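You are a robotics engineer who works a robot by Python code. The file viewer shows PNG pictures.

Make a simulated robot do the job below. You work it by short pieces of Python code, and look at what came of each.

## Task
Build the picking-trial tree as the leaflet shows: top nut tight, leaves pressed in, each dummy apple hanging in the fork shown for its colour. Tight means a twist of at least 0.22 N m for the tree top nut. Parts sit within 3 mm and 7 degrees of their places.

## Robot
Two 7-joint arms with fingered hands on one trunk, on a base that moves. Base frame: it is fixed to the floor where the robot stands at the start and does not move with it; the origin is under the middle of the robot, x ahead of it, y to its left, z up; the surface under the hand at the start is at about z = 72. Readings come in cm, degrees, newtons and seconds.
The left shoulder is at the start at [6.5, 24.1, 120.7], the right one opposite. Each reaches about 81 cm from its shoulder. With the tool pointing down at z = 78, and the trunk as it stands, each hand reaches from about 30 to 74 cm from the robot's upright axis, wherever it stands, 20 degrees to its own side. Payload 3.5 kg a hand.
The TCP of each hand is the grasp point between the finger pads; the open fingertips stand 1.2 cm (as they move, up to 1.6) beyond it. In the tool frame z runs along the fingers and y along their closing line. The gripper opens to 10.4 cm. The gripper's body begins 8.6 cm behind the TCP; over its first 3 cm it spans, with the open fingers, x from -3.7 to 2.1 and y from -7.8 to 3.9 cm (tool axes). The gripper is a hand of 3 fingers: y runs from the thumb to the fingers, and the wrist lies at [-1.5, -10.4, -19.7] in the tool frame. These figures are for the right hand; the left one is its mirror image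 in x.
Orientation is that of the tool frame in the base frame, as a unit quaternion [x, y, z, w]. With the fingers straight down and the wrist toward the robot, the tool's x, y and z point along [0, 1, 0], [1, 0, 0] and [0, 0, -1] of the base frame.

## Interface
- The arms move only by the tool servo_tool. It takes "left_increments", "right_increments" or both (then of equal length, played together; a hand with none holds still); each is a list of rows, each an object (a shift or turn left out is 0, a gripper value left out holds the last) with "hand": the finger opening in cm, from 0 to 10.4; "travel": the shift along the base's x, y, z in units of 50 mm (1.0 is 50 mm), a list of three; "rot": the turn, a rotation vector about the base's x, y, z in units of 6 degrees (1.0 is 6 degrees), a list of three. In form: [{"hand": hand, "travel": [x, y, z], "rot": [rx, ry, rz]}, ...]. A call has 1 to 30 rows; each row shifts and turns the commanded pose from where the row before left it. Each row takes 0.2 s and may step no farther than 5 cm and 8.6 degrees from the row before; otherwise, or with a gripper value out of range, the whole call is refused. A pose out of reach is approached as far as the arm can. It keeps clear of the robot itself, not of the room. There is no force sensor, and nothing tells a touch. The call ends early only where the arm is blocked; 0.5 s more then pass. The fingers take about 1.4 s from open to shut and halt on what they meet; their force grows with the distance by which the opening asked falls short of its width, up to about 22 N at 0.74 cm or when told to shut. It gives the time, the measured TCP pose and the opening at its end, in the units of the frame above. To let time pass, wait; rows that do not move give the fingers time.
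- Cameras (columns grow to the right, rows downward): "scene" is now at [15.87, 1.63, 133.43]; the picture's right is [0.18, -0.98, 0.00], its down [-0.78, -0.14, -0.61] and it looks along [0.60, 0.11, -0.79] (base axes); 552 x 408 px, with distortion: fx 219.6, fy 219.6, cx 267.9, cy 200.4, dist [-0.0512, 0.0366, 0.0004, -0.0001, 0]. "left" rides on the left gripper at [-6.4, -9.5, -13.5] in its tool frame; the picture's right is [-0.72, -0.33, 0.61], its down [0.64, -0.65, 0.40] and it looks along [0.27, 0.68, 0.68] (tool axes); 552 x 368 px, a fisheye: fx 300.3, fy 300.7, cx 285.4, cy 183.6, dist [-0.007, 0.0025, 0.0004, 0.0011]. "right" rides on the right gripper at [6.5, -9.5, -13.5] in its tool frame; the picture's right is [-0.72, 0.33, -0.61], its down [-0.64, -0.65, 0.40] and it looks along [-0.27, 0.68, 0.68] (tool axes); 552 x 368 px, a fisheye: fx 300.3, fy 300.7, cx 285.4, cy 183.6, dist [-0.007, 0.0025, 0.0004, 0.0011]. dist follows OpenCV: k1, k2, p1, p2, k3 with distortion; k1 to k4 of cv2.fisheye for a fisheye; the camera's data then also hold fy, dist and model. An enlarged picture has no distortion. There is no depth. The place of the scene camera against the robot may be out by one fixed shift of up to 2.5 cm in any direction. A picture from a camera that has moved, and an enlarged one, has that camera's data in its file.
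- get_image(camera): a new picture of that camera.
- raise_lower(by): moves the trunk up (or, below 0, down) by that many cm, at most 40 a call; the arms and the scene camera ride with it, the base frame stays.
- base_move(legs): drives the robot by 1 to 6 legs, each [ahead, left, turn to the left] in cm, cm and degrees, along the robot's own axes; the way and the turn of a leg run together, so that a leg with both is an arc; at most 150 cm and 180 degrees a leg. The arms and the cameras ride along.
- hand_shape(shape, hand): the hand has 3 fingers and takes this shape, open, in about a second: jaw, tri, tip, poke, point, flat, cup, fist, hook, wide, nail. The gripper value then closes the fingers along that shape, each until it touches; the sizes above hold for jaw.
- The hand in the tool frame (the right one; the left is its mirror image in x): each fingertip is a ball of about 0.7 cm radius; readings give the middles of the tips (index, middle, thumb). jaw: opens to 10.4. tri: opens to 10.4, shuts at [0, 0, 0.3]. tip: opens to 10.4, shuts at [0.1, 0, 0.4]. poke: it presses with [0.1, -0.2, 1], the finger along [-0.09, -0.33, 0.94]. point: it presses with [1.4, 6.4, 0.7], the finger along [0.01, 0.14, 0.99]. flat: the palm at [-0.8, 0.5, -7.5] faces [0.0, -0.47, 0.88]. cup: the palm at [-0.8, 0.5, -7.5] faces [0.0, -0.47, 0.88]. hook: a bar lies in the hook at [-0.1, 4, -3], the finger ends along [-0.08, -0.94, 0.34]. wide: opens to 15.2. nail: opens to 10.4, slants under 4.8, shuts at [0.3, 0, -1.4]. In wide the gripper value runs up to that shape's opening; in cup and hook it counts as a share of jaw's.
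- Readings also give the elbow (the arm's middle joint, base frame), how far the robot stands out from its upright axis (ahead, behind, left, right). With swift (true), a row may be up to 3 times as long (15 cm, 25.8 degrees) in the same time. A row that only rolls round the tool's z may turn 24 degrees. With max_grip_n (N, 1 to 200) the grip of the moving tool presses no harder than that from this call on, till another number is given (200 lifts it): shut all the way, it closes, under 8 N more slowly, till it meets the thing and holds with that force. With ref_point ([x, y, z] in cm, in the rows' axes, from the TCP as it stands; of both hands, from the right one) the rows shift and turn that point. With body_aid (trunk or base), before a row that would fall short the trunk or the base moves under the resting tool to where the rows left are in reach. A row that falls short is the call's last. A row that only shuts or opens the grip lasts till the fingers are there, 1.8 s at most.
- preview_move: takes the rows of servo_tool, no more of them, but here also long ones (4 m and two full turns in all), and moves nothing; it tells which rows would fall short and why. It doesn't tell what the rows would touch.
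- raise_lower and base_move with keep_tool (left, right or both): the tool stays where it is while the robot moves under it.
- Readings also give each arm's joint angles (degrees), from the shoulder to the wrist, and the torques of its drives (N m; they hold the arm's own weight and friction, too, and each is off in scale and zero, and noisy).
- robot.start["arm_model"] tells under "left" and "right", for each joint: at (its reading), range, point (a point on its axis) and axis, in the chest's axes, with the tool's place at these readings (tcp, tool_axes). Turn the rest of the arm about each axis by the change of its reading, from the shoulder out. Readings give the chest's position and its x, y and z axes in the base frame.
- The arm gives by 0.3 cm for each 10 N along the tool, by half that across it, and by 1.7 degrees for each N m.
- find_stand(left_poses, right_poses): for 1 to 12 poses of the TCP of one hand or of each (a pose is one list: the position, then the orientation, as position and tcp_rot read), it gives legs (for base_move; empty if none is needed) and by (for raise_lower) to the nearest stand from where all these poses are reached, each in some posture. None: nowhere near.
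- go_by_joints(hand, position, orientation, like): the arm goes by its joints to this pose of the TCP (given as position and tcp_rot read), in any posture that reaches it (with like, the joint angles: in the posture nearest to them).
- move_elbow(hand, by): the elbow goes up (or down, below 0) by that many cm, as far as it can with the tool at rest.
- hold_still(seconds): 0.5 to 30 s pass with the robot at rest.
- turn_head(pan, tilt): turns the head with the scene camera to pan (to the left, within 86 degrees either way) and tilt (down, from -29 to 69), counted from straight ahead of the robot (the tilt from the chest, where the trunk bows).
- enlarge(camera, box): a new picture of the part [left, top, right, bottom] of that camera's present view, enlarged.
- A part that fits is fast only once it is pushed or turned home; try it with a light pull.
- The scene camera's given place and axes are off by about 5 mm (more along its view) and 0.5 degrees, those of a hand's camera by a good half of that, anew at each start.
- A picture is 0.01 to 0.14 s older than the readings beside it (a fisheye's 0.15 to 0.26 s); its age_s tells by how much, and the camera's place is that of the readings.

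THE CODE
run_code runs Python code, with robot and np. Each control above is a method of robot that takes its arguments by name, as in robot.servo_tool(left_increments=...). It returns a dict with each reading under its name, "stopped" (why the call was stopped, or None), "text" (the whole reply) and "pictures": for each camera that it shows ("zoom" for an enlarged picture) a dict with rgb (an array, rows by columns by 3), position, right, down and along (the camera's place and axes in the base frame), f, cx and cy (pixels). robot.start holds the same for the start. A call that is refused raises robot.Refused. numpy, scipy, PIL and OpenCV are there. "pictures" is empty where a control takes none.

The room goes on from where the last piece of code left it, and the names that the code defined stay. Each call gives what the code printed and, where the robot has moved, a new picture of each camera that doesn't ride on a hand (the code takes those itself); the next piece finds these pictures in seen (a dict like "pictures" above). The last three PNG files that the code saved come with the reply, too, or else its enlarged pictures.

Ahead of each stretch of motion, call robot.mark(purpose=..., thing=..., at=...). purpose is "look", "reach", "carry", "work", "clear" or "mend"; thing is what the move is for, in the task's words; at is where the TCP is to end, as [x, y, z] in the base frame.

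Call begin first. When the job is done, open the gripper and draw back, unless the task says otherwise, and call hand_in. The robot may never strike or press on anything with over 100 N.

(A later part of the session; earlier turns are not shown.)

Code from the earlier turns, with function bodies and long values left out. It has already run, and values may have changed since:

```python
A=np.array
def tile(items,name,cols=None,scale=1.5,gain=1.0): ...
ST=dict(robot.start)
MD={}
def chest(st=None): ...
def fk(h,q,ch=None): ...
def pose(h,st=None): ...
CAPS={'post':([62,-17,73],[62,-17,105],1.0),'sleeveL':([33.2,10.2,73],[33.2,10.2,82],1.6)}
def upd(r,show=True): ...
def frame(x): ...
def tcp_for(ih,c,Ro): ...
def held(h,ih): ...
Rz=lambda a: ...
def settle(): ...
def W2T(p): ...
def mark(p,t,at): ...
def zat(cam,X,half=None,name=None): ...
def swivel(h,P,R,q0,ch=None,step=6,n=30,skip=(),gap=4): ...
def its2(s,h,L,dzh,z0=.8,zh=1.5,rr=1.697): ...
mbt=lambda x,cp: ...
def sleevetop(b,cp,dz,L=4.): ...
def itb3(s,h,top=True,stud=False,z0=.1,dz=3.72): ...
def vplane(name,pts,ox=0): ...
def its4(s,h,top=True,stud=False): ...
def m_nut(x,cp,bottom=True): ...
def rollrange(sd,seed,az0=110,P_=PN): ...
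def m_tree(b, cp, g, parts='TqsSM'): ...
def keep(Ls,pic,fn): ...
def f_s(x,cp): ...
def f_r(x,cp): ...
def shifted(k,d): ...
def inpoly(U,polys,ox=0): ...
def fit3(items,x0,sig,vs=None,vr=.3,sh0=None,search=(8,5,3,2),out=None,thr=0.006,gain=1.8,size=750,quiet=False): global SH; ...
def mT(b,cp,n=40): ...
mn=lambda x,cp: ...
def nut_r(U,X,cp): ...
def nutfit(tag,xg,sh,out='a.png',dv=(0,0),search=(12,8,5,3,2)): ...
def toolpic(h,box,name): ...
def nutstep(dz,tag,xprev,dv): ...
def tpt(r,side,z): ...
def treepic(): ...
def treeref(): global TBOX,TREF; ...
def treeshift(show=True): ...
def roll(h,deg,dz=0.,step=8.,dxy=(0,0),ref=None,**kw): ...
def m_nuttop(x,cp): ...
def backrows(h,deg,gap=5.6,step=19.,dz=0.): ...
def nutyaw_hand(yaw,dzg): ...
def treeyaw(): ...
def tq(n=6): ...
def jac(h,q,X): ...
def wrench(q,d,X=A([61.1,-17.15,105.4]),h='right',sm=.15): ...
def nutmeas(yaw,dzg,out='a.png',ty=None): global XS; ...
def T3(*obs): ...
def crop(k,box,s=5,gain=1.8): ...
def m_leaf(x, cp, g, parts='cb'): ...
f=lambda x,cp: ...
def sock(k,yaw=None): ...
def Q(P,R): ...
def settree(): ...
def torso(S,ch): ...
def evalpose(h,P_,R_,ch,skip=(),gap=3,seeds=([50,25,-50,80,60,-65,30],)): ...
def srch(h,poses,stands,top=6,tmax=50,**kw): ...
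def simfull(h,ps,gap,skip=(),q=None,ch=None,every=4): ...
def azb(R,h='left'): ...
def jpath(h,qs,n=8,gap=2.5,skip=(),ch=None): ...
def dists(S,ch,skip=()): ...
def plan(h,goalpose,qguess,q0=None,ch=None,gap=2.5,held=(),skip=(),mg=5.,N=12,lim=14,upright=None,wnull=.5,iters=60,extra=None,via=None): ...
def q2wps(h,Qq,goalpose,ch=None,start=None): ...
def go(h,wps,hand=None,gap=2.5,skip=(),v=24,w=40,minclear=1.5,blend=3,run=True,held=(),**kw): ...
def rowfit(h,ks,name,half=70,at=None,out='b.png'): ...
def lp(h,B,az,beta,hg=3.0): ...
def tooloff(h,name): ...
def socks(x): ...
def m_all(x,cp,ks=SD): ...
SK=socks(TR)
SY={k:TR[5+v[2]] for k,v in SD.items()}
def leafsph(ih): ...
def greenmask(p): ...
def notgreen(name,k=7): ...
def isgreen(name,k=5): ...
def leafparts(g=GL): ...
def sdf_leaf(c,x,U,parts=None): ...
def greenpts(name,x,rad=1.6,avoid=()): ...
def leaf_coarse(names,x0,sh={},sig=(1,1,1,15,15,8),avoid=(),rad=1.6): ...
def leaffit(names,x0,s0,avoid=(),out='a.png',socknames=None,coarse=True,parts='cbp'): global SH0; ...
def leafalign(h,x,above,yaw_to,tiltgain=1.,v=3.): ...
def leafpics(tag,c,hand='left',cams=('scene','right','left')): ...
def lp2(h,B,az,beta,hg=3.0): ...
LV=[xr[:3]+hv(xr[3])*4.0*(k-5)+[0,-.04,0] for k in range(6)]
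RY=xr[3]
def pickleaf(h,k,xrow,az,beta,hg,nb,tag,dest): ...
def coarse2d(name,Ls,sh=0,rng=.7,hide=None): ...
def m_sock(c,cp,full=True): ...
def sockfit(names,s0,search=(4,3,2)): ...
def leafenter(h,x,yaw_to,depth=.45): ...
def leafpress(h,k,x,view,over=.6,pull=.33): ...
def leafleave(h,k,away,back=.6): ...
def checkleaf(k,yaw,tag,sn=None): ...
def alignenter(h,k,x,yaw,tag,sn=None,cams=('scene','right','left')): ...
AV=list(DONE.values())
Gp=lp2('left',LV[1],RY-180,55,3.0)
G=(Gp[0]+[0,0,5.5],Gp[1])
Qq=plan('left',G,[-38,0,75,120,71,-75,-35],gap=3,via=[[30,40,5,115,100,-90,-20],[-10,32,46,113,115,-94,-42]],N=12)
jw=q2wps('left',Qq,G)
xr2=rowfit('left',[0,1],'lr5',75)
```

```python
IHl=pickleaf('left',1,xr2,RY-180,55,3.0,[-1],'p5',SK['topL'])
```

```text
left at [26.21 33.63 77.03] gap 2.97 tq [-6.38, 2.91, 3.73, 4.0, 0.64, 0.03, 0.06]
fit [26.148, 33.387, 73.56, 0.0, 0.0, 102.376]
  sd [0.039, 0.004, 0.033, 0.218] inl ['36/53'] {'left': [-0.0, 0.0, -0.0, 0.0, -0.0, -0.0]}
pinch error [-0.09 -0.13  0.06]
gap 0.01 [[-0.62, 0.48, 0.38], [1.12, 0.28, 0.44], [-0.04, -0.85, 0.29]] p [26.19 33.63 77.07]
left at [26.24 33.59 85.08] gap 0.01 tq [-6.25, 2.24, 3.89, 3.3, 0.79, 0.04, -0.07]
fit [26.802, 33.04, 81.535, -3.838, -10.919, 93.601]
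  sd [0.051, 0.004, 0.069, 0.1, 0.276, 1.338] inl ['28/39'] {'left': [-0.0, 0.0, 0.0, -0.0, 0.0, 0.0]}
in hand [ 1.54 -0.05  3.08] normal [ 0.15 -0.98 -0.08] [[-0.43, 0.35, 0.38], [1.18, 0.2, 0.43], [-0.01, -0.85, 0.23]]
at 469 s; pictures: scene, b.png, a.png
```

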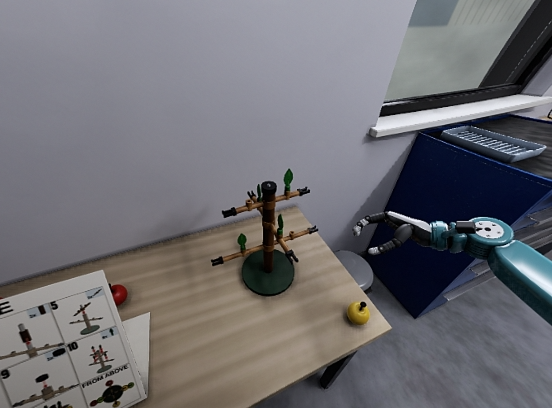

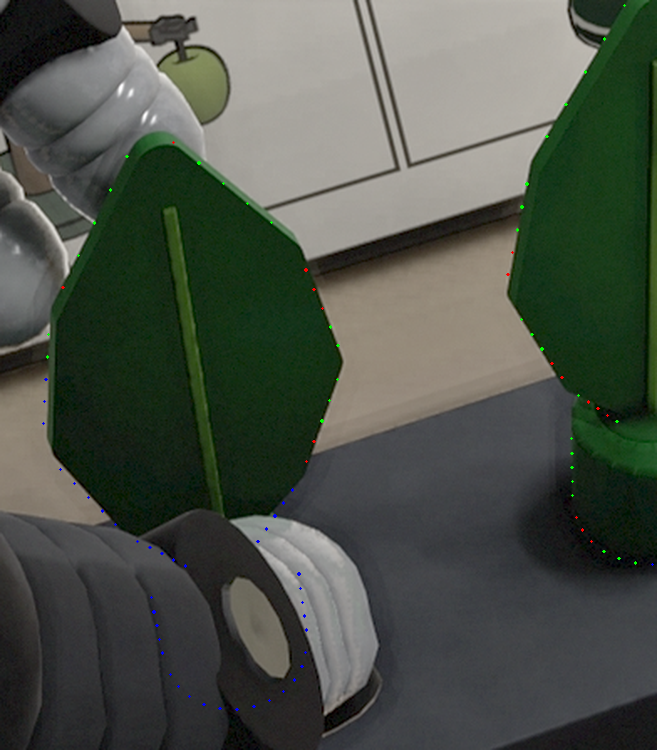

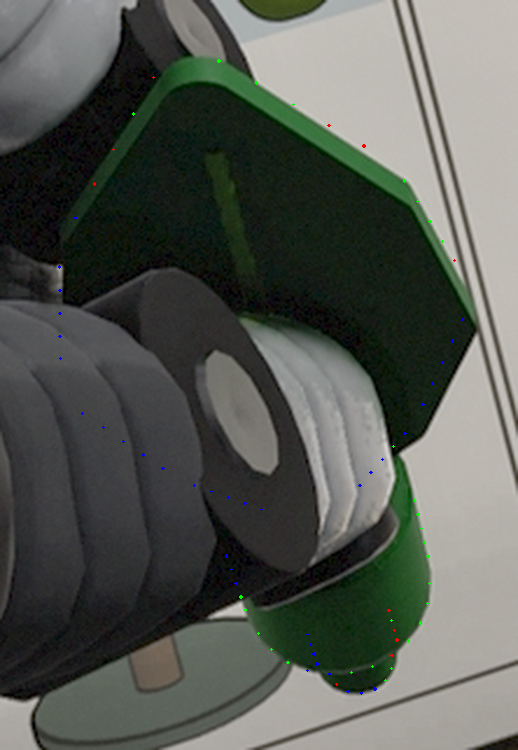

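```python
k='topL'
G=tcp_for(IHl,SK[k]+[0,0,2.4],Rz(SY[k]+90)); print(W2T(G[0]),azb(G[1]) if True else 0)
print(evalpose('left',*G,chest(),gap=.3,seeds=([77,25,64,118,-25,-94,-107],)))
Qq=plan('left',G,[77,25,-64,118,25,-94,107],held=leafsph(IHl),gap=.3,via=[[-16,34,48,106,123,-97,-29],[45,45,-15,115,80,-90,30]],N=14,upright=IHl[1][:,2])
print(Qq.round(0)); jw=q2wps('left',Qq,G); go('left',jw,gap=.3,held=leafsph(IHl),run=False)
```

```text
[ 56.56 -24.2  109.13] (-77, 61, 0)
(7.2, [109.0, 25.0, -92.0, 109.0, 55.0, -85.0, 129.0], [48.0, 12.0, 125.0], 30, {})
plan cost 18.3 t 2.7 min clear [2.8, 4.7, 5.0, 4.9, 4.9, 5.0, 5.6, 7.7, 10.1, 11.1, 8.6, 7.3, 6.1, 4.2, 1.7]
[[ -55.    5.   58.  118.  109.  -57.  -37.]
 [ -53.   22.   51.  123.  104.  -63.  -33.]
 [ -47.   37.   43.  127.  101.  -67.  -28.]
 [ -38.   49.   33.  130.   99.  -68.  -22.]
 [ -27.   59.   23.  130.   99.  -66.  -15.]
 [ -14.   66.   12.  131.  100.  -64.   -8.]
 [  -0.   69.    3.  131.  100.  -63.    1.]
 [  15.   68.   -6.  131.   98.  -65.   11.]
 [  29.   63.  -13.  130.   94.  -69.   22.]
 [  42.   57.  -20.  130.   88.  -74.   34.]
 [  54.   50.  -27.  128.   81.  -81.   47.]
 [  64.   42.  -34.  126.   71.  -87.   62.]
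 [  71.   34.  -41.  122.   60.  -94.   77.]
 [  76.   25.  -48.  117.   47. -101.   91.]
 [  78.   17.  -57.  109.   31. -107.  106.]]
rows 24 err 0.02 margin 8 q [  80.   17.  -59.  109.   33. -107.  108.] {'leaflet': 4.9, 'post': 2.6, 'brT': 1.7, 'lf0': 2.3} every row is in reach
at 469 s; pictures: scene
```

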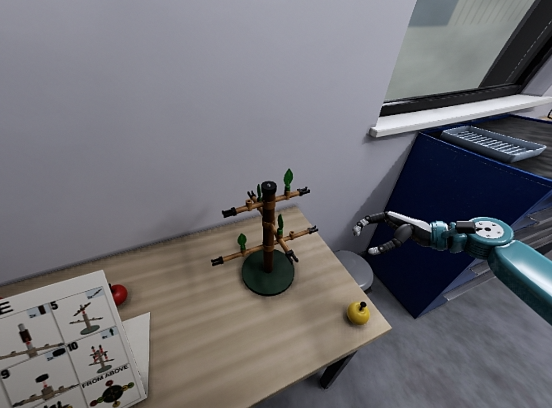

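```python
Qq=plan('left',G,[100,25,-85,110,50,-88,125],held=leafsph(IHl),gap=.3,via=[[-16,40,35,115,115,-70,-25],[45,50,-25,115,100,-70,35]],N=14,upright=IHl[1][:,2],lim=20)
print(Qq.round(0)); jw=q2wps('left',Qq,G); go('left',jw,gap=.3,held=leafsph(IHl),run=False)
print([ (fk('left',q,chest())[1]@IHl[1][:,2]).round(2)[2] for q in Qq]); print(A([W2T(fk('left',q,chest())[0]) for q in Qq]).round(0))
```

```text
plan cost 22.9 t 3.0 min clear [2.8, 4.8, 4.8, 5.1, 4.9, 5.3, 6.6, 8.3, 10.5, 11.7, 9.6, 8.8, 6.3, 4.2, 1.7]
[[ -55.    5.   58.  118.  109.  -57.  -37.]
 [ -50.   25.   50.  120.  107.  -67.  -37.]
 [ -43.   42.   41.  122.  106.  -73.  -35.]
 [ -32.   56.   30.  124.  107.  -75.  -31.]
 [ -20.   66.   19.  124.  109.  -73.  -26.]
 [  -7.   72.    9.  124.  112.  -70.  -20.]
 [   7.   74.   -1.  124.  113.  -69.  -12.]
 [  22.   71.   -8.  124.  111.  -70.   -1.]
 [  36.   66.  -15.  124.  106.  -72.   11.]
 [  48.   60.  -22.  124.   99.  -75.   25.]
 [  59.   53.  -29.  123.   90.  -79.   40.]
 [  68.   45.  -36.  121.   79.  -84.   56.]
 [  75.   37.  -43.  118.   66.  -89.   73.]
 [  79.   28.  -51.  115.   52.  -97.   91.]
 [  81.   18.  -61.  109.   35. -105.  109.]]
rows 26 err 0.01 margin 10 q [  82.   19.  -62.  109.   35. -105.  110.] {'leaflet': 4.9, 'post': 2.6, 'brT': 1.7, 'lf0': 2.2} every row is in reach
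[np.float64(0.98), np.float64(0.99), np.float64(0.99), np.float64(1.0), np.float64(1.0), np.float64(1.0), np.float64(1.0), np.float64(1.0), np.float64(1.0), np.float64(1.0), np.float64(1.0), np.float64(1.0), np.float64(1.0), np.float64(1.0), np.float64(1.0)]
[[ 33.  27.  85.]
 [ 36.  20.  86.]
 [ 37.  15.  88.]
 [ 38.  11.  90.]
 [ 39.   8.  93.]
 [ 41.   6.  96.]
 [ 43.   4.  99.]
 [ 44.   1. 102.]
 [ 46.  -2. 105.]
 [ 47.  -5. 108.]
 [ 48.  -9. 110.]
 [ 50. -13. 111.]
 [ 52. -17. 112.]
 [ 54. -21. 111.]
 [ 57. -24. 109.]]
at 469 s; pictures: scene
```

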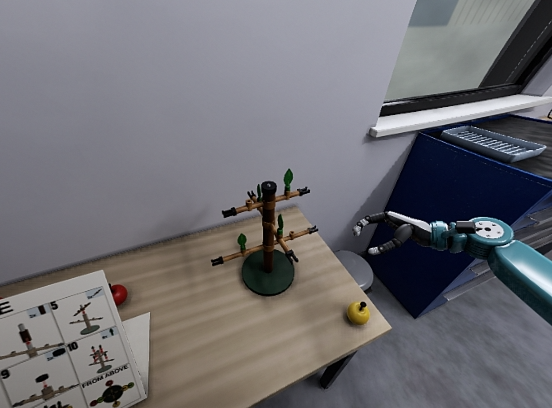

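```python
go('left',jw,gap=.3,held=leafsph(IHl),minclear=1.3); settle()
N=leafpics('t5',SK[k]+[0,0,3.3]); SH0={'scene':A([-.2,-.03,.1]),'right':A([0,0,-.1])}
x=leaffit(N,held('left',IHl),SK[k],avoid=AV)
```

```text
rows 26 err 0.01 margin 10 q [  82.   19.  -62.  109.   35. -105.  110.] {'leaflet': 4.9, 'post': 2.6, 'brT': 1.7, 'lf0': 2.2} every row is in reach
left at [ 56.57 -24.23 109.15] err [ 0.01 -0.03  0.02] [-0.1 -0.2  0.3] gap 0.01 q [  81.   18.  -60.  109.   34. -106.  109.] t 474.1
fit [61.313, -12.155, 105.955, -3.434, -17.813, 66.139, 60.378, -12.007, 103.288]
  sd [0.023, 0.022, 0.022, 0.212, 0.192, 0.298, 0.02, 0.02, 0.02] inl ['29/42', '60/74', '30/43', '28/32', '27/32', '30/32'] {'left': [0.03, 0.12, 0.05, -0.02, 0.1, 0.19], 'right': [-0.05, 0.1, -0.21, -0.04, -0.01, -0.12], 'scene': [-0.09, -0.05, -0.03, -0.1, -0.11, -0.08]}
peg tip - socket [ 1.27 -0.21  1.62] collar over socket 2.67 tilt [ -3.4 -17.8] yaw 66.1
at 475 s; pictures: scene, a.png
```

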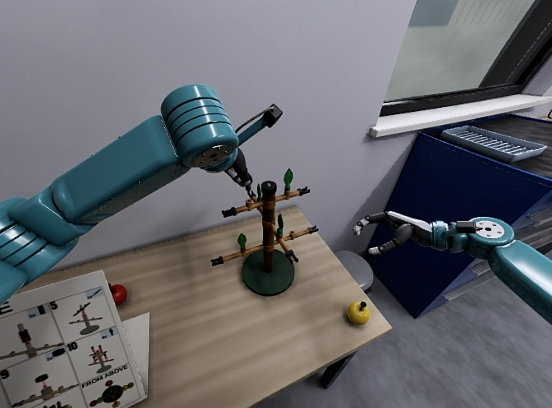

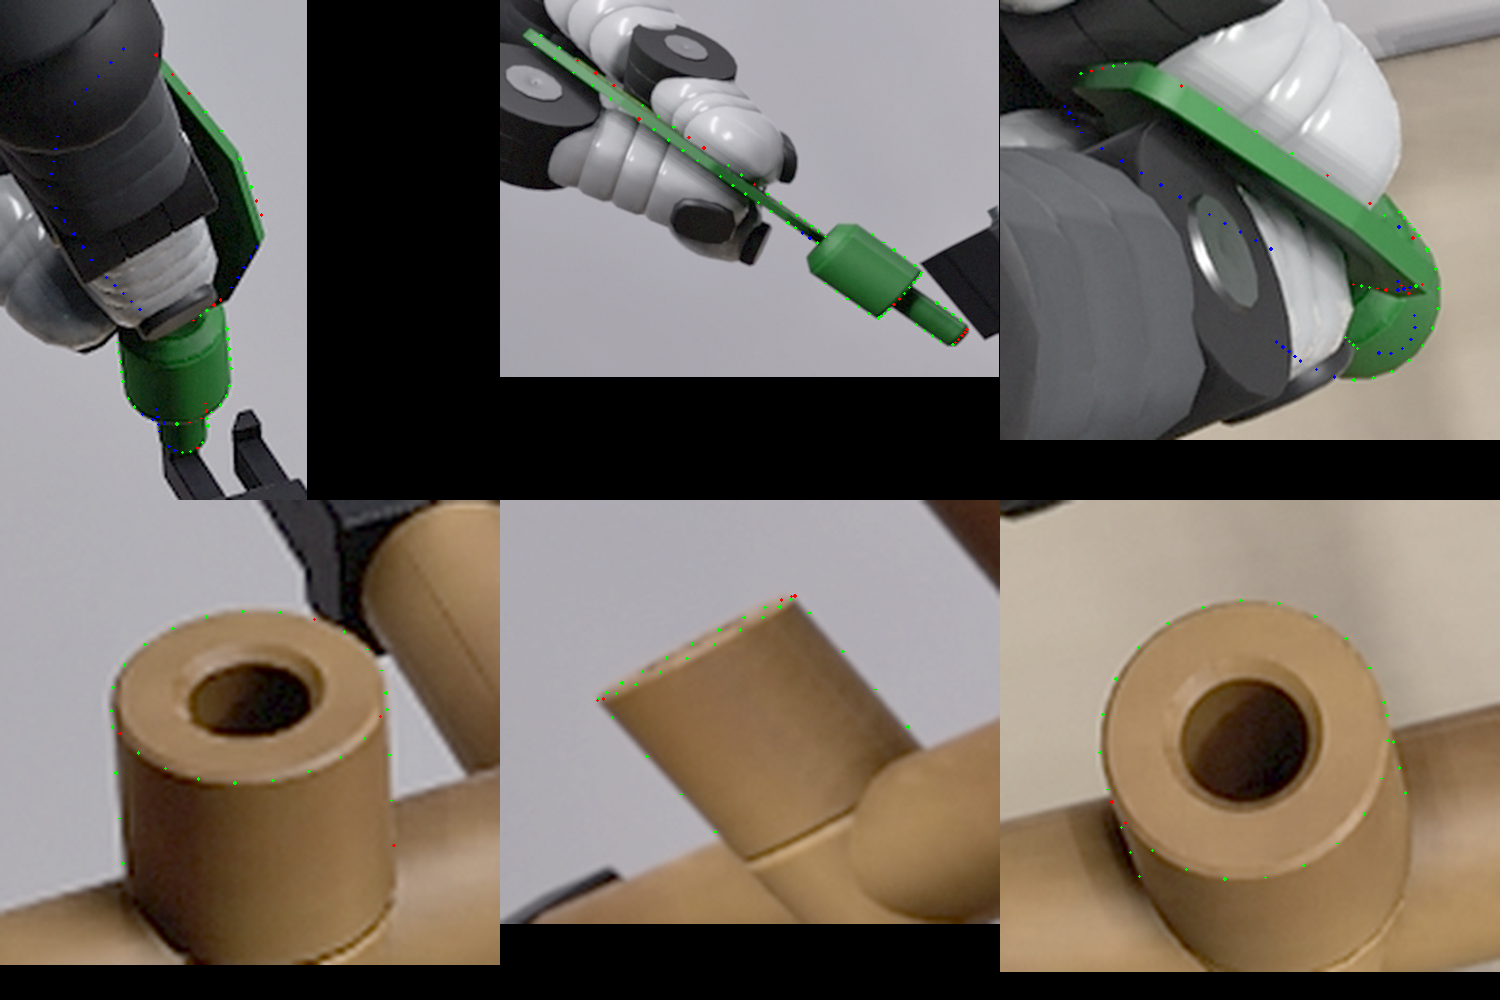

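```python
print(ST['left_fingertips'])
p,R=pose('left'); pc=p+SH0['left']; c,Ro=frame(x); IH5=(R.T@(c-pc),R.T@Ro); print(IH5[0].round(2),IH5[1].round(2))
tips=A(ST['left_fingertips']); print('tips in leaf frame',((tips-IH5[0])@IH5[1]).round(2))
for yw in (105,95,85,66):
    G2=tcp_for(IH5,SK[k]+[0,0,1.5],Rz(yw)); print(yw,W2T(G2[0]).round(1),azb(G2[1]))
    q=go('left',[G2],gap=.3,run=False)
tile(['st5','rt5','lt5'],'a.png',gain=1.5,cols=3)
```

```text
[[-0.61, 0.12, 0.35], [1.08, 0.1, 0.23], [0.25, -0.55, 0.14]]
[0.93 0.68 3.2 ] [[ 0.54  0.78 -0.3 ]
 [ 0.75 -0.62 -0.25]
 [-0.39 -0.09 -0.92]]
tips in leaf frame [[-0.16 -0.6   3.23]
 [ 0.79  0.75  2.83]
 [-0.11  0.5   3.33]]
105 [ 56.5 -24.1 108.2] (-37, 67, -15)
rows 9 err 0.0 margin 0 q [ 100.    8.  -77.   84.   64. -114.  149.] {'post': 2.9, 'brT': 3.7} every row is in reach
95 [ 56.6 -24.1 108.2] (-47, 67, -15)
rows 8 err 0.0 margin 0 q [  95.   10.  -71.   87.   58. -114.  137.] {'post': 2.9, 'brT': 3.7} every row is in reach
85 [ 56.6 -24.2 108.2] (-57, 67, -15)
rows 7 err 0.01 margin 0 q [  90.   11.  -64.   90.   52. -114.  124.] {'post': 3.0, 'brT': 3.7} every row is in reach
66 [ 56.7 -24.2 108.2] (-76, 67, -15)
rows 6 err 0.01 margin 5 q [  84.   13.  -56.   92.   48. -110.  102.] {'post': 2.9, 'brT': 3.7} every row is in reach
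Traceback (most recent call last):
  File "code228", line 7, in <module>
    tile(['st5','rt5','lt5'],'a.png',gain=1.5,cols=3)
    ~~~~^^^^^^^^^^^^^^^^^^^^^^^^^^^^^^^^^^^^^^^^^^^^^
  File "code5", line 25, in tile
    im=it if isinstance(it,Image.Image) else Image.fromarray(np.asarray(it['rgb']).astype(np.uint8))
                                                                        ~~^^^^^^^
TypeError: string indices must be integers, not 'str'
at 475 s; pictures: scene
```

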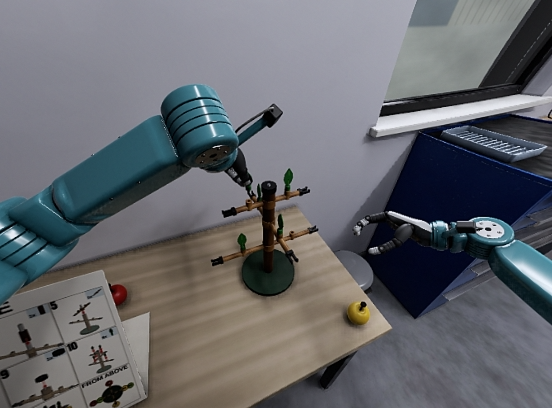

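```python
G2=tcp_for(IH5,SK[k]+[0,0,1.5],Rz(105))
qn=A(ST['left_joint angles'],float)
print('now')
for t in swivel('left',*pose('left'),qn,chest(),step=8,n=6): print(t[0].round(0),round(t[1]),W2T(t[2]).round(0))
print('goal')
for t in swivel('left',*G2,A([110,20,-90,90,70,-100,150.]),chest(),step=8,n=6): print(t[0].round(0),round(t[1]),W2T(t[2]).round(0))
N=leafpics('t5x',SK[k]+[0,0,4.3]); x=leaffit(N,x[:6],SK[k],avoid=AV,coarse=False,out='b.png')
a=zat('right',SK[k]+[0,0,5],40); b=zat('left',SK[k]+[0,0,5],75); c_=zat('scene',SK[k]+[0,0,5],25); tile([a,b,c_],'a.png',gain=1.4,cols=3)
```

```text
now
[  69.    9.  -45.  109.   18. -113.   94.] 2 [ 45.   5. 107.]
[  75.   14.  -52.  109.   27. -110.  102.] 5 [ 46.   7. 110.]
[  81.   18.  -60.  109.   34. -106.  109.] 9 [ 48.   9. 113.]
[  89.   21.  -69.  109.   41. -101.  116.] 14 [ 48.  10. 116.]
[ 96.  23. -78. 109.  47. -95. 122.] 20 [ 49.  11. 120.]
[105.  24. -87. 109.  53. -89. 127.] 26 [ 48.  12. 124.]
[113.  24. -97. 109.  57. -82. 132.] 33 [ 48.  12. 127.]
[ 121.   23. -106.  109.   62.  -75.  136.] 35 [ 46.  11. 131.]
goal
[ 102.    9.  -80.   84.   67. -112.  150.] 3 [ 47.   3. 123.]
[ 109.    9.  -89.   84.   76. -105.  152.] 10 [ 47.   4. 126.]
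[116.   9. -99.  84.  84. -98. 154.] 17 [ 46.   4. 129.]
[ 123.    7. -108.   84.   91.  -90.  154.] 18 [ 45.   4. 132.]
[ 130.    5. -117.   84.   99.  -83.  153.] 19 [ 43.   3. 135.]
[ 136.    1. -126.   84.  108.  -75.  151.] 21 [ 41.   2. 137.]
[ 141.   -4. -134.   84.  117.  -68.  148.] 13 [ 39.   0. 139.]
fit [61.309, -12.153, 105.955, -3.355, -17.848, 66.049, 60.378, -12.008, 103.287]
  sd [0.023, 0.022, 0.022, 0.211, 0.19, 0.313, 0.02, 0.02, 0.02] inl ['34/43', '60/75', '29/44', '29/32', '23/32', '31/32'] {'left': [0.03, 0.12, 0.03, -0.04, 0.08, 0.17], 'right': [-0.02, 0.18, -0.21, 0.06, -0.04, -0.1], 'scene': [-0.1, -0.05, -0.03, -0.09, -0.02, -0.07]}
peg tip - socket [ 1.27 -0.21  1.62] collar over socket 2.67 tilt [ -3.4 -17.8] yaw 66.0
at 475 s; pictures: b.png
```

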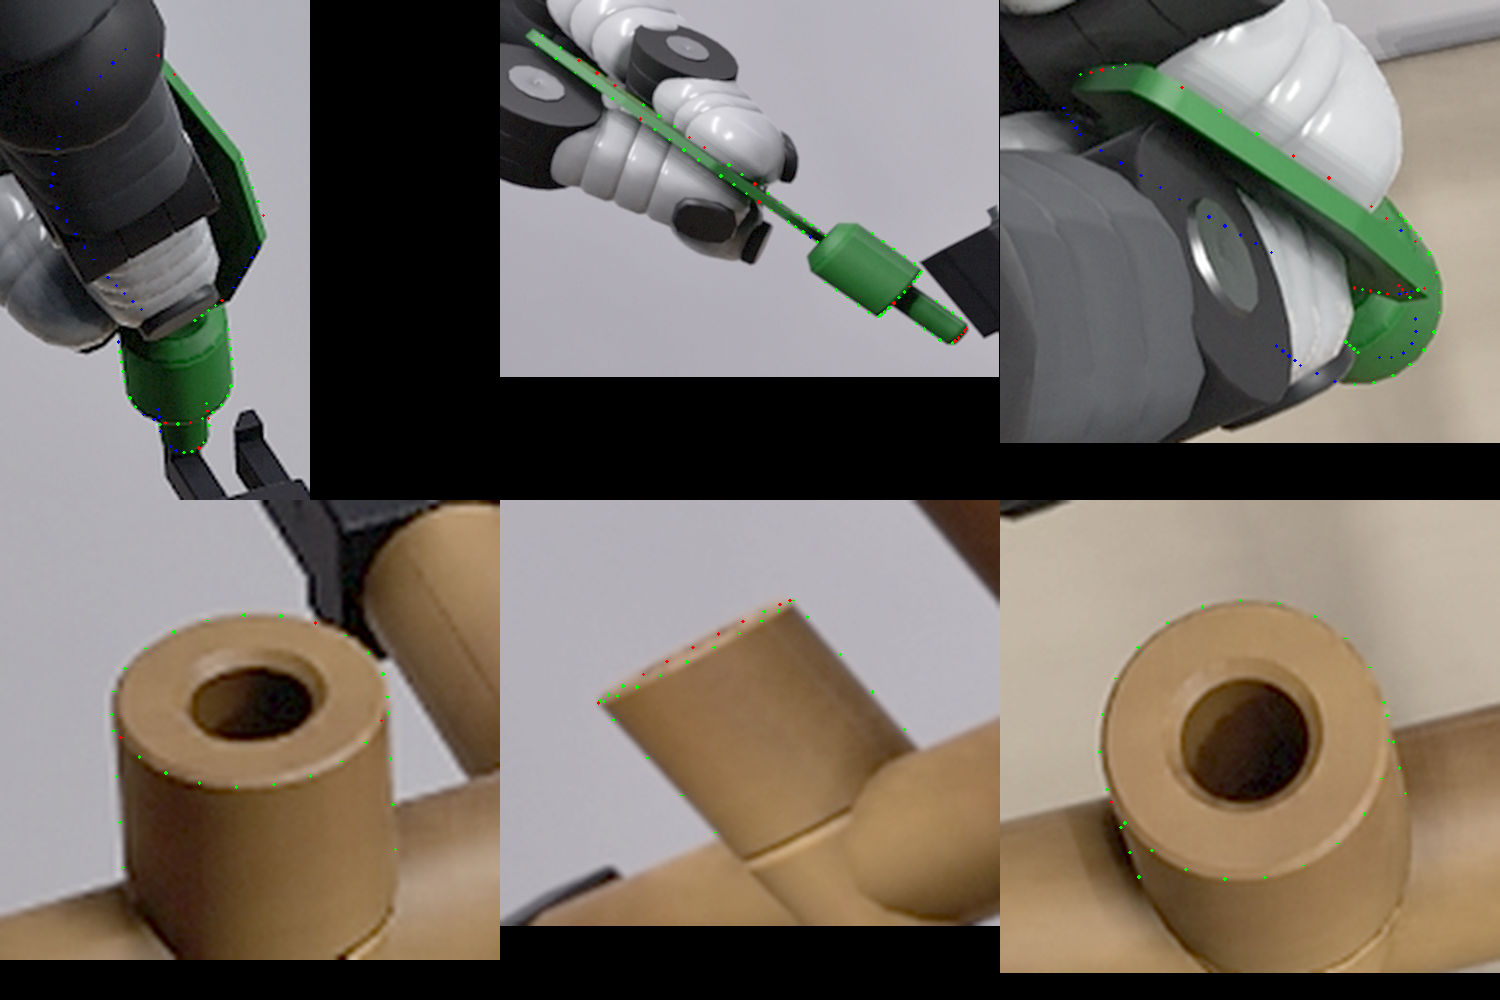

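```python
mark('carry','leaf',G2[0])
r=robot.move_elbow(hand='left',by=10); upd(r); print(r['stopped'],A(ST['left_joint angles']).round(0))
G2=tcp_for(IH5,SK[k]+[0,0,2.0],Rz(106)); G2=(G2[0]-SH0['left'],G2[1])
go('left',[G2],gap=.3,held=leafsph(IH5),minclear=.8,w=35); settle()
N=leafpics('t5y',SK[k]+[0,0,3.3]); x=leaffit(N,[*(SK[k]+[0,0,2.0]),0,0,106],SK[k],avoid=AV); print(ST['left_fingertips'])
```

```text
None [105.  24. -87. 109.  52. -89. 127.]
rows 10 err 0.0 margin 3 q [ 104.    8.  -81.   83.   69. -112.  151.] {'post': 2.3, 'brT': 1.3} every row is in reach
left at [ 56.48 -24.14 108.49] err [-0.03  0.1  -0.16] [0.2 0.1 0.1] gap 0.01 q [ 111.    9.  -92.   83.   78. -104.  154.] t 478.4
fit [60.357, -11.773, 105.082, 3.126, -0.552, 98.799, 60.379, -12.006, 103.286]
  sd [0.021, 0.021, 0.021, 0.214, 0.18, 0.3, 0.02, 0.02, 0.02] inl ['29/33', '39/54', '46/53', '25/28', '23/32', '24/25'] {'left': [-0.01, 0.0, 0.09, -0.12, -0.08, -0.01], 'right': [-0.06, -0.0, -0.21, -0.07, -0.04, 0.02], 'scene': [-0.12, -0.06, 0.01, 0.1, 0.08, -0.0]}
peg tip - socket [-0.01  0.29  0.7 ] collar over socket 1.8 tilt [ 3.1 -0.6] yaw 98.8
[[-0.42, 0.16, 0.36], [1.14, 0.11, 0.33], [0.35, -0.52, 0.23]]
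at 479 s; pictures: scene, a.png
```

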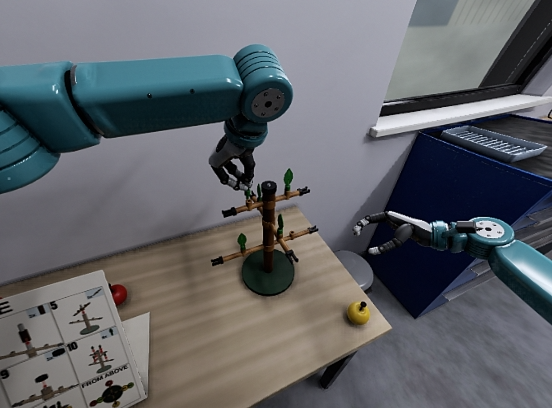

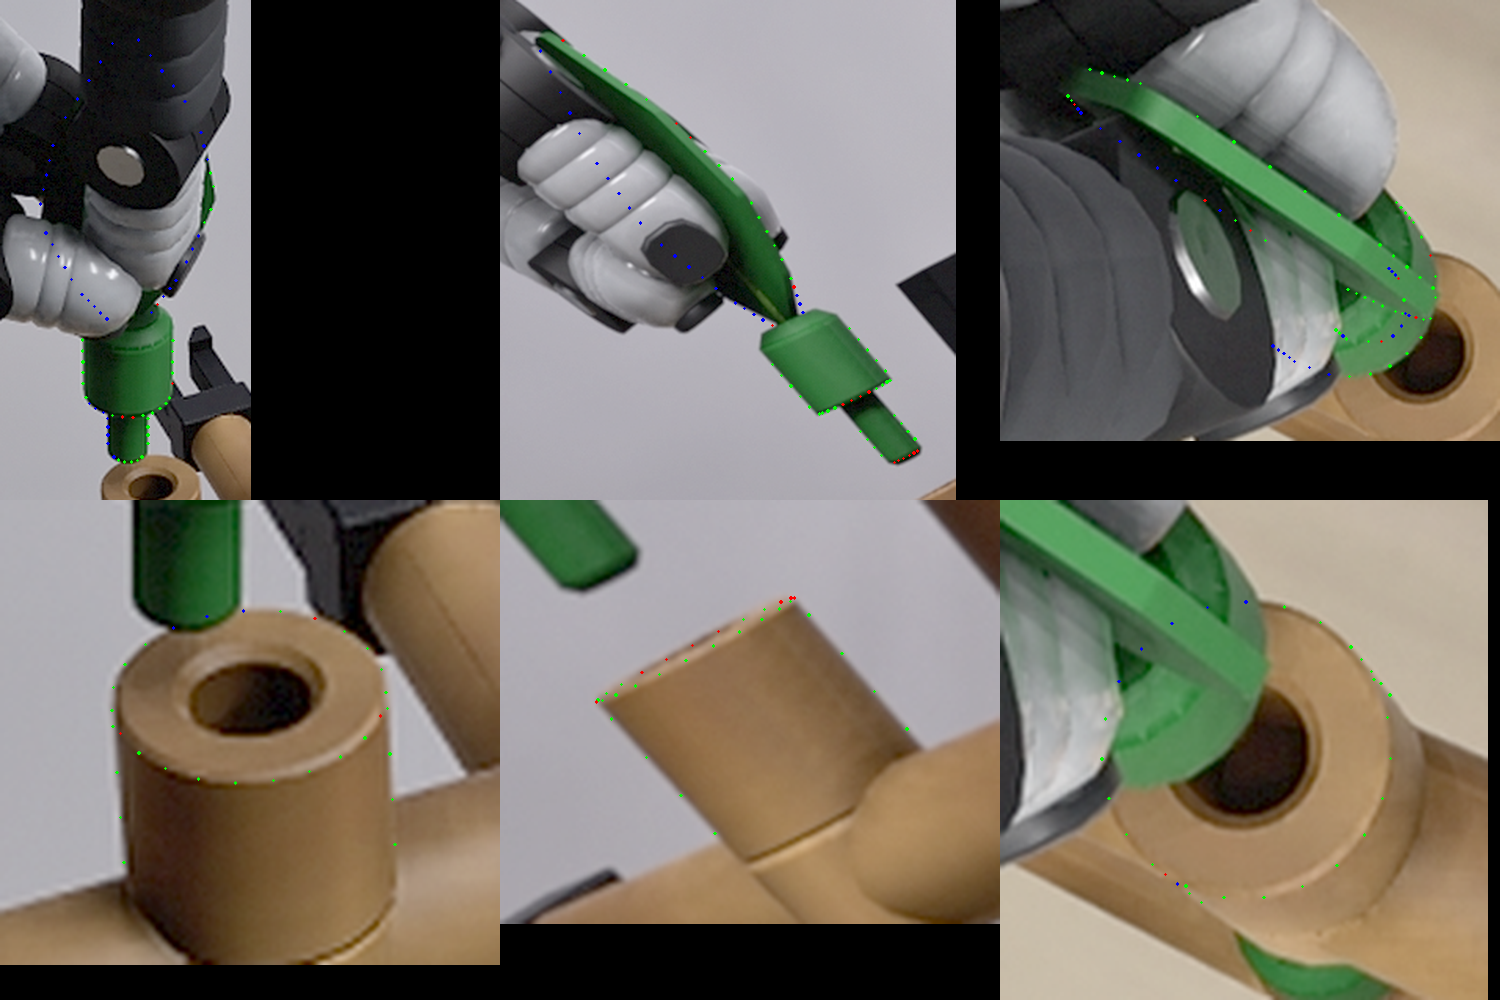

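```python
x=alignenter('left',k,x,109,'t5'); print(ST['left_fingertips'],A(ST['left_joint angles']).round(0))
```

```text
left at [ 60.46 -11.86 108.23] gap 0.01 tq [14.32, 0.51, 5.08, -0.83, -0.43, -0.19, -0.07]
fit [60.393, -11.883, 104.827, 1.688, -0.05, 107.872, 60.38, -12.005, 103.287]
  sd [0.021, 0.021, 0.021, 0.233, 0.18, 0.333, 0.02, 0.02, 0.02] inl ['22/32', '43/53', '43/53', '24/29', '21/32', '22/25'] {'left': [0.18, 0.16, 0.23, -0.16, 0.02, -0.06], 'right': [-0.12, -0.09, -0.19, -0.01, 0.07, 0.06], 'scene': [-0.14, -0.05, 0.0, 0.09, -0.01, -0.0]}
peg tip - socket [0.01 0.15 0.44] collar over socket 1.54 tilt [ 1.7 -0.1] yaw 107.9
left at [ 60.46 -12.12 107.45] gap 0.01 tq [13.07, 0.95, 4.34, -0.2, -0.22, -0.17, -0.06]
fit [60.384, -12.043, 104.047, 1.772, -0.481, 108.961, 60.38, -12.006, 103.287]
  sd [0.021, 0.021, 0.021, 0.29, 0.2, 0.322, 0.02, 0.02, 0.02] inl ['16/21', '37/39', '37/45', '23/26', '19/26', '18/26'] {'left': [0.13, 0.08, 0.0, -0.21, -0.04, -0.05], 'right': [-0.14, -0.15, -0.23, 0.09, 0.06, 0.06], 'scene': [-0.26, -0.05, 0.11, 0.12, -0.03, -0.01]}
peg tip - socket [ 0.01 -0.   -0.34] collar over socket 0.76 tilt [ 1.8 -0.5] yaw 109.0
[[-0.2, 0.24, 0.3], [1.06, 0.04, 0.39], [0.52, -0.63, 0.16]] [ 109.    7.  -91.   80.   79. -106.  164.]
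at 482 s; pictures: scene, b.png, a.png
```

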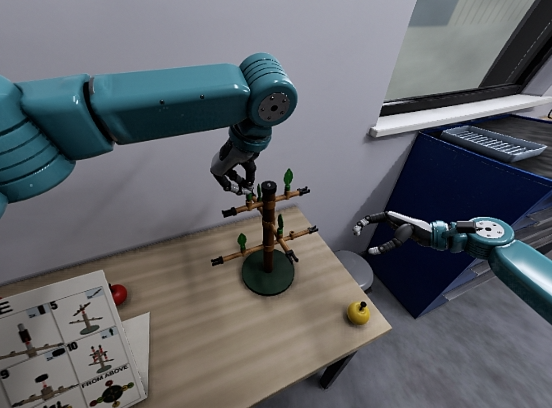

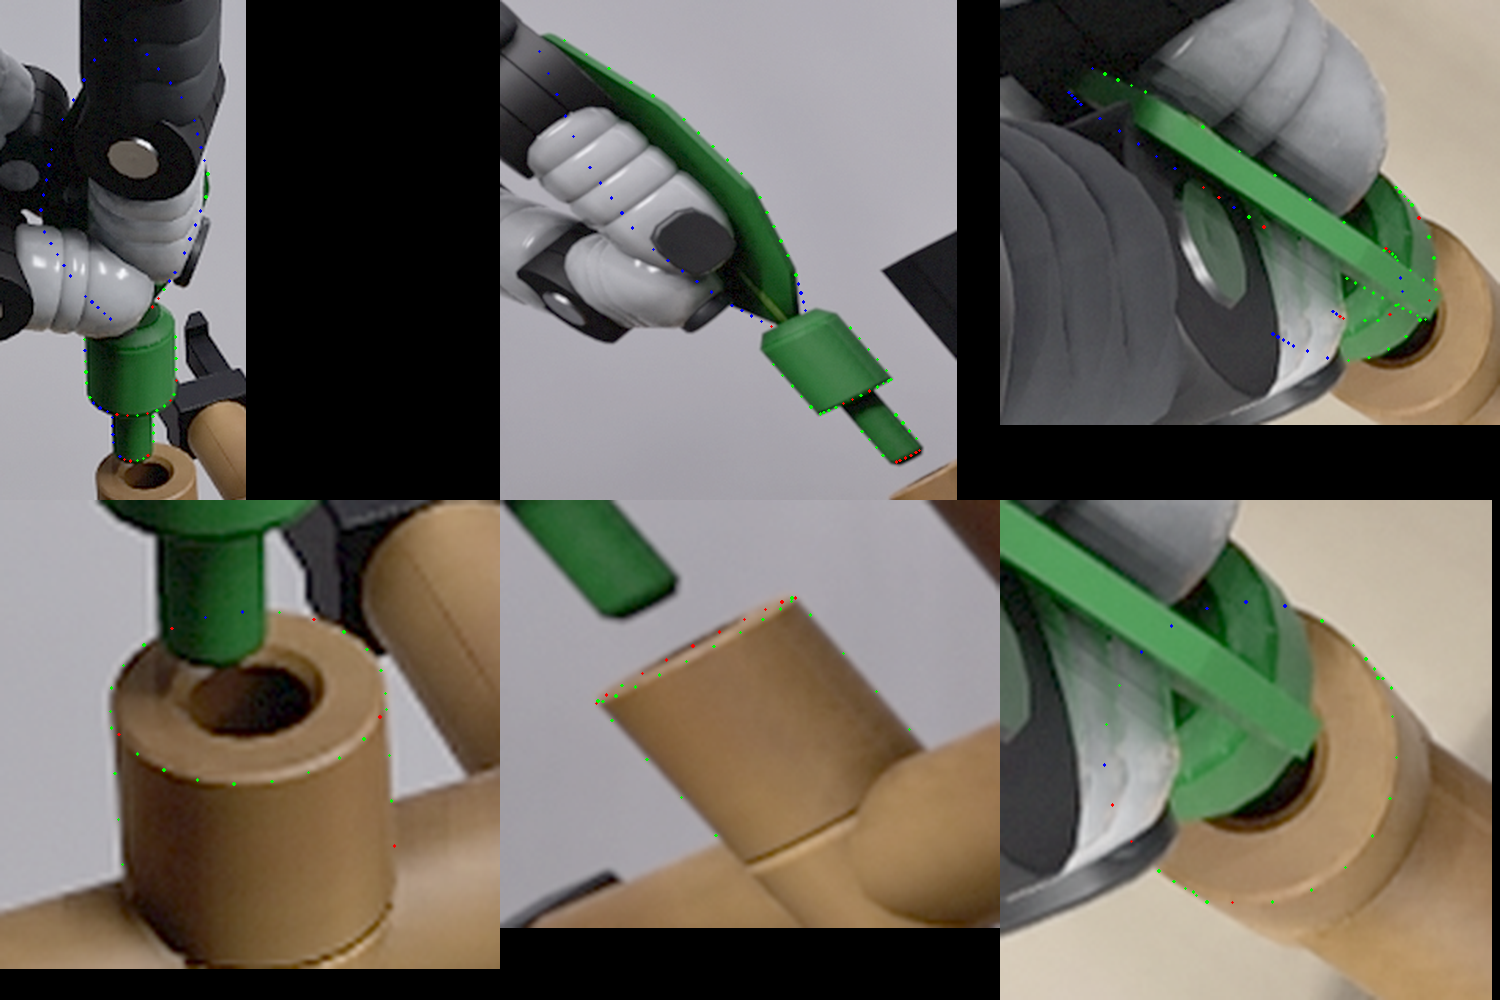

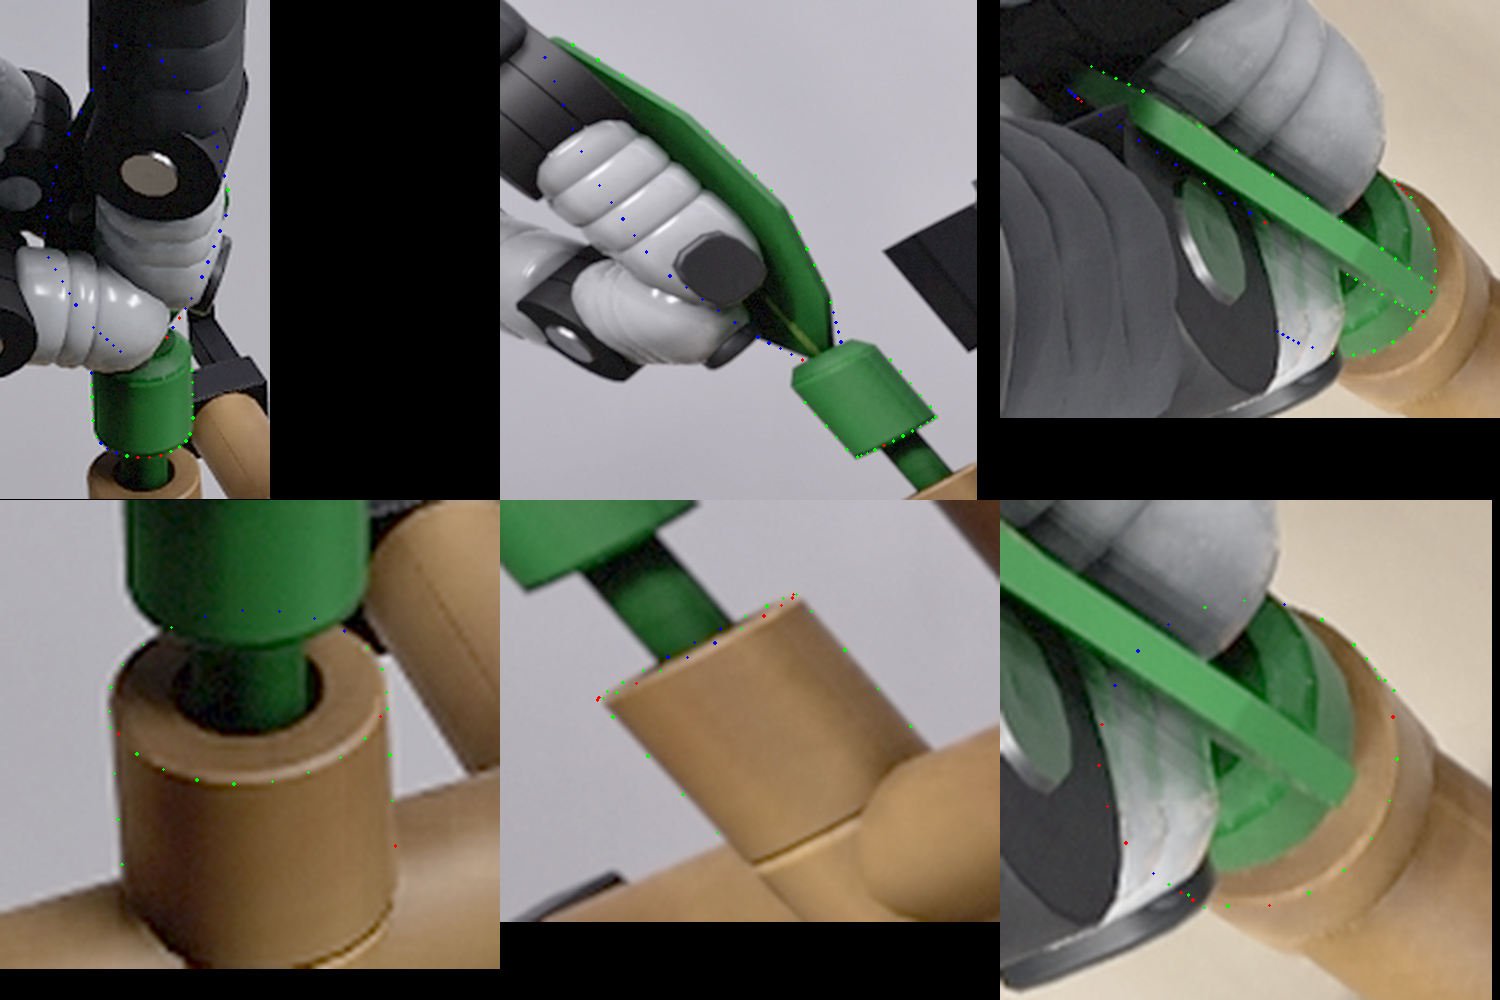

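```python
F=leafpress('left',k,x,'right'); print(ST['left_fingertips'])
N=leafpics('t5z',SK[k]+[0,0,2.6]); x=leaffit(N,[*(SK[k]),0,0,109],SK[k],parts='cb',coarse=False,out='b.png')
```

```text
left at [ 60.31 -11.88 106.44] gap 0.01 tq [8.28, 0.57, 2.1, 0.38, 0.81, -0.01, -0.29]
[-0.71 -0.25 -9.46 -0.01  0.01 -0.  ] [0.78 0.66 1.05 0.1  0.1  0.07]
left at [ 60.32 -11.94 106.65] gap 0.01 tq [16.77, 0.32, 6.46, -0.9, -0.84, -0.29, 0.05]
[ 0.35 -0.38  8.21  0.02 -0.01  0.02] [0.77 0.65 1.05 0.1  0.1  0.06]
[[-0.3, 0.12, 0.39], [1.1, 0.26, 0.36], [0.52, -0.63, 0.16]]
fit [60.44, -11.936, 103.258, 2.265, -0.249, 110.855, 60.378, -12.004, 103.286]
  sd [0.021, 0.023, 0.022, 0.448, 0.214, 0.474, 0.02, 0.02, 0.02] inl ['4/10', '34/38', '15/29', '11/18', '15/19', '15/24'] {'left': [0.11, 0.34, 0.26, 0.04, 0.05, 0.12], 'right': [-0.28, -0.34, -0.04, -0.0, -0.16, -0.13], 'scene': [0.25, -0.06, 0.6, 0.01, 0.01, -0.0]}
peg tip - socket [ 0.07  0.11 -1.13] collar over socket -0.03 tilt [ 2.3 -0.2] yaw 110.9
at 485 s; pictures: scene, a.png, b.png
```

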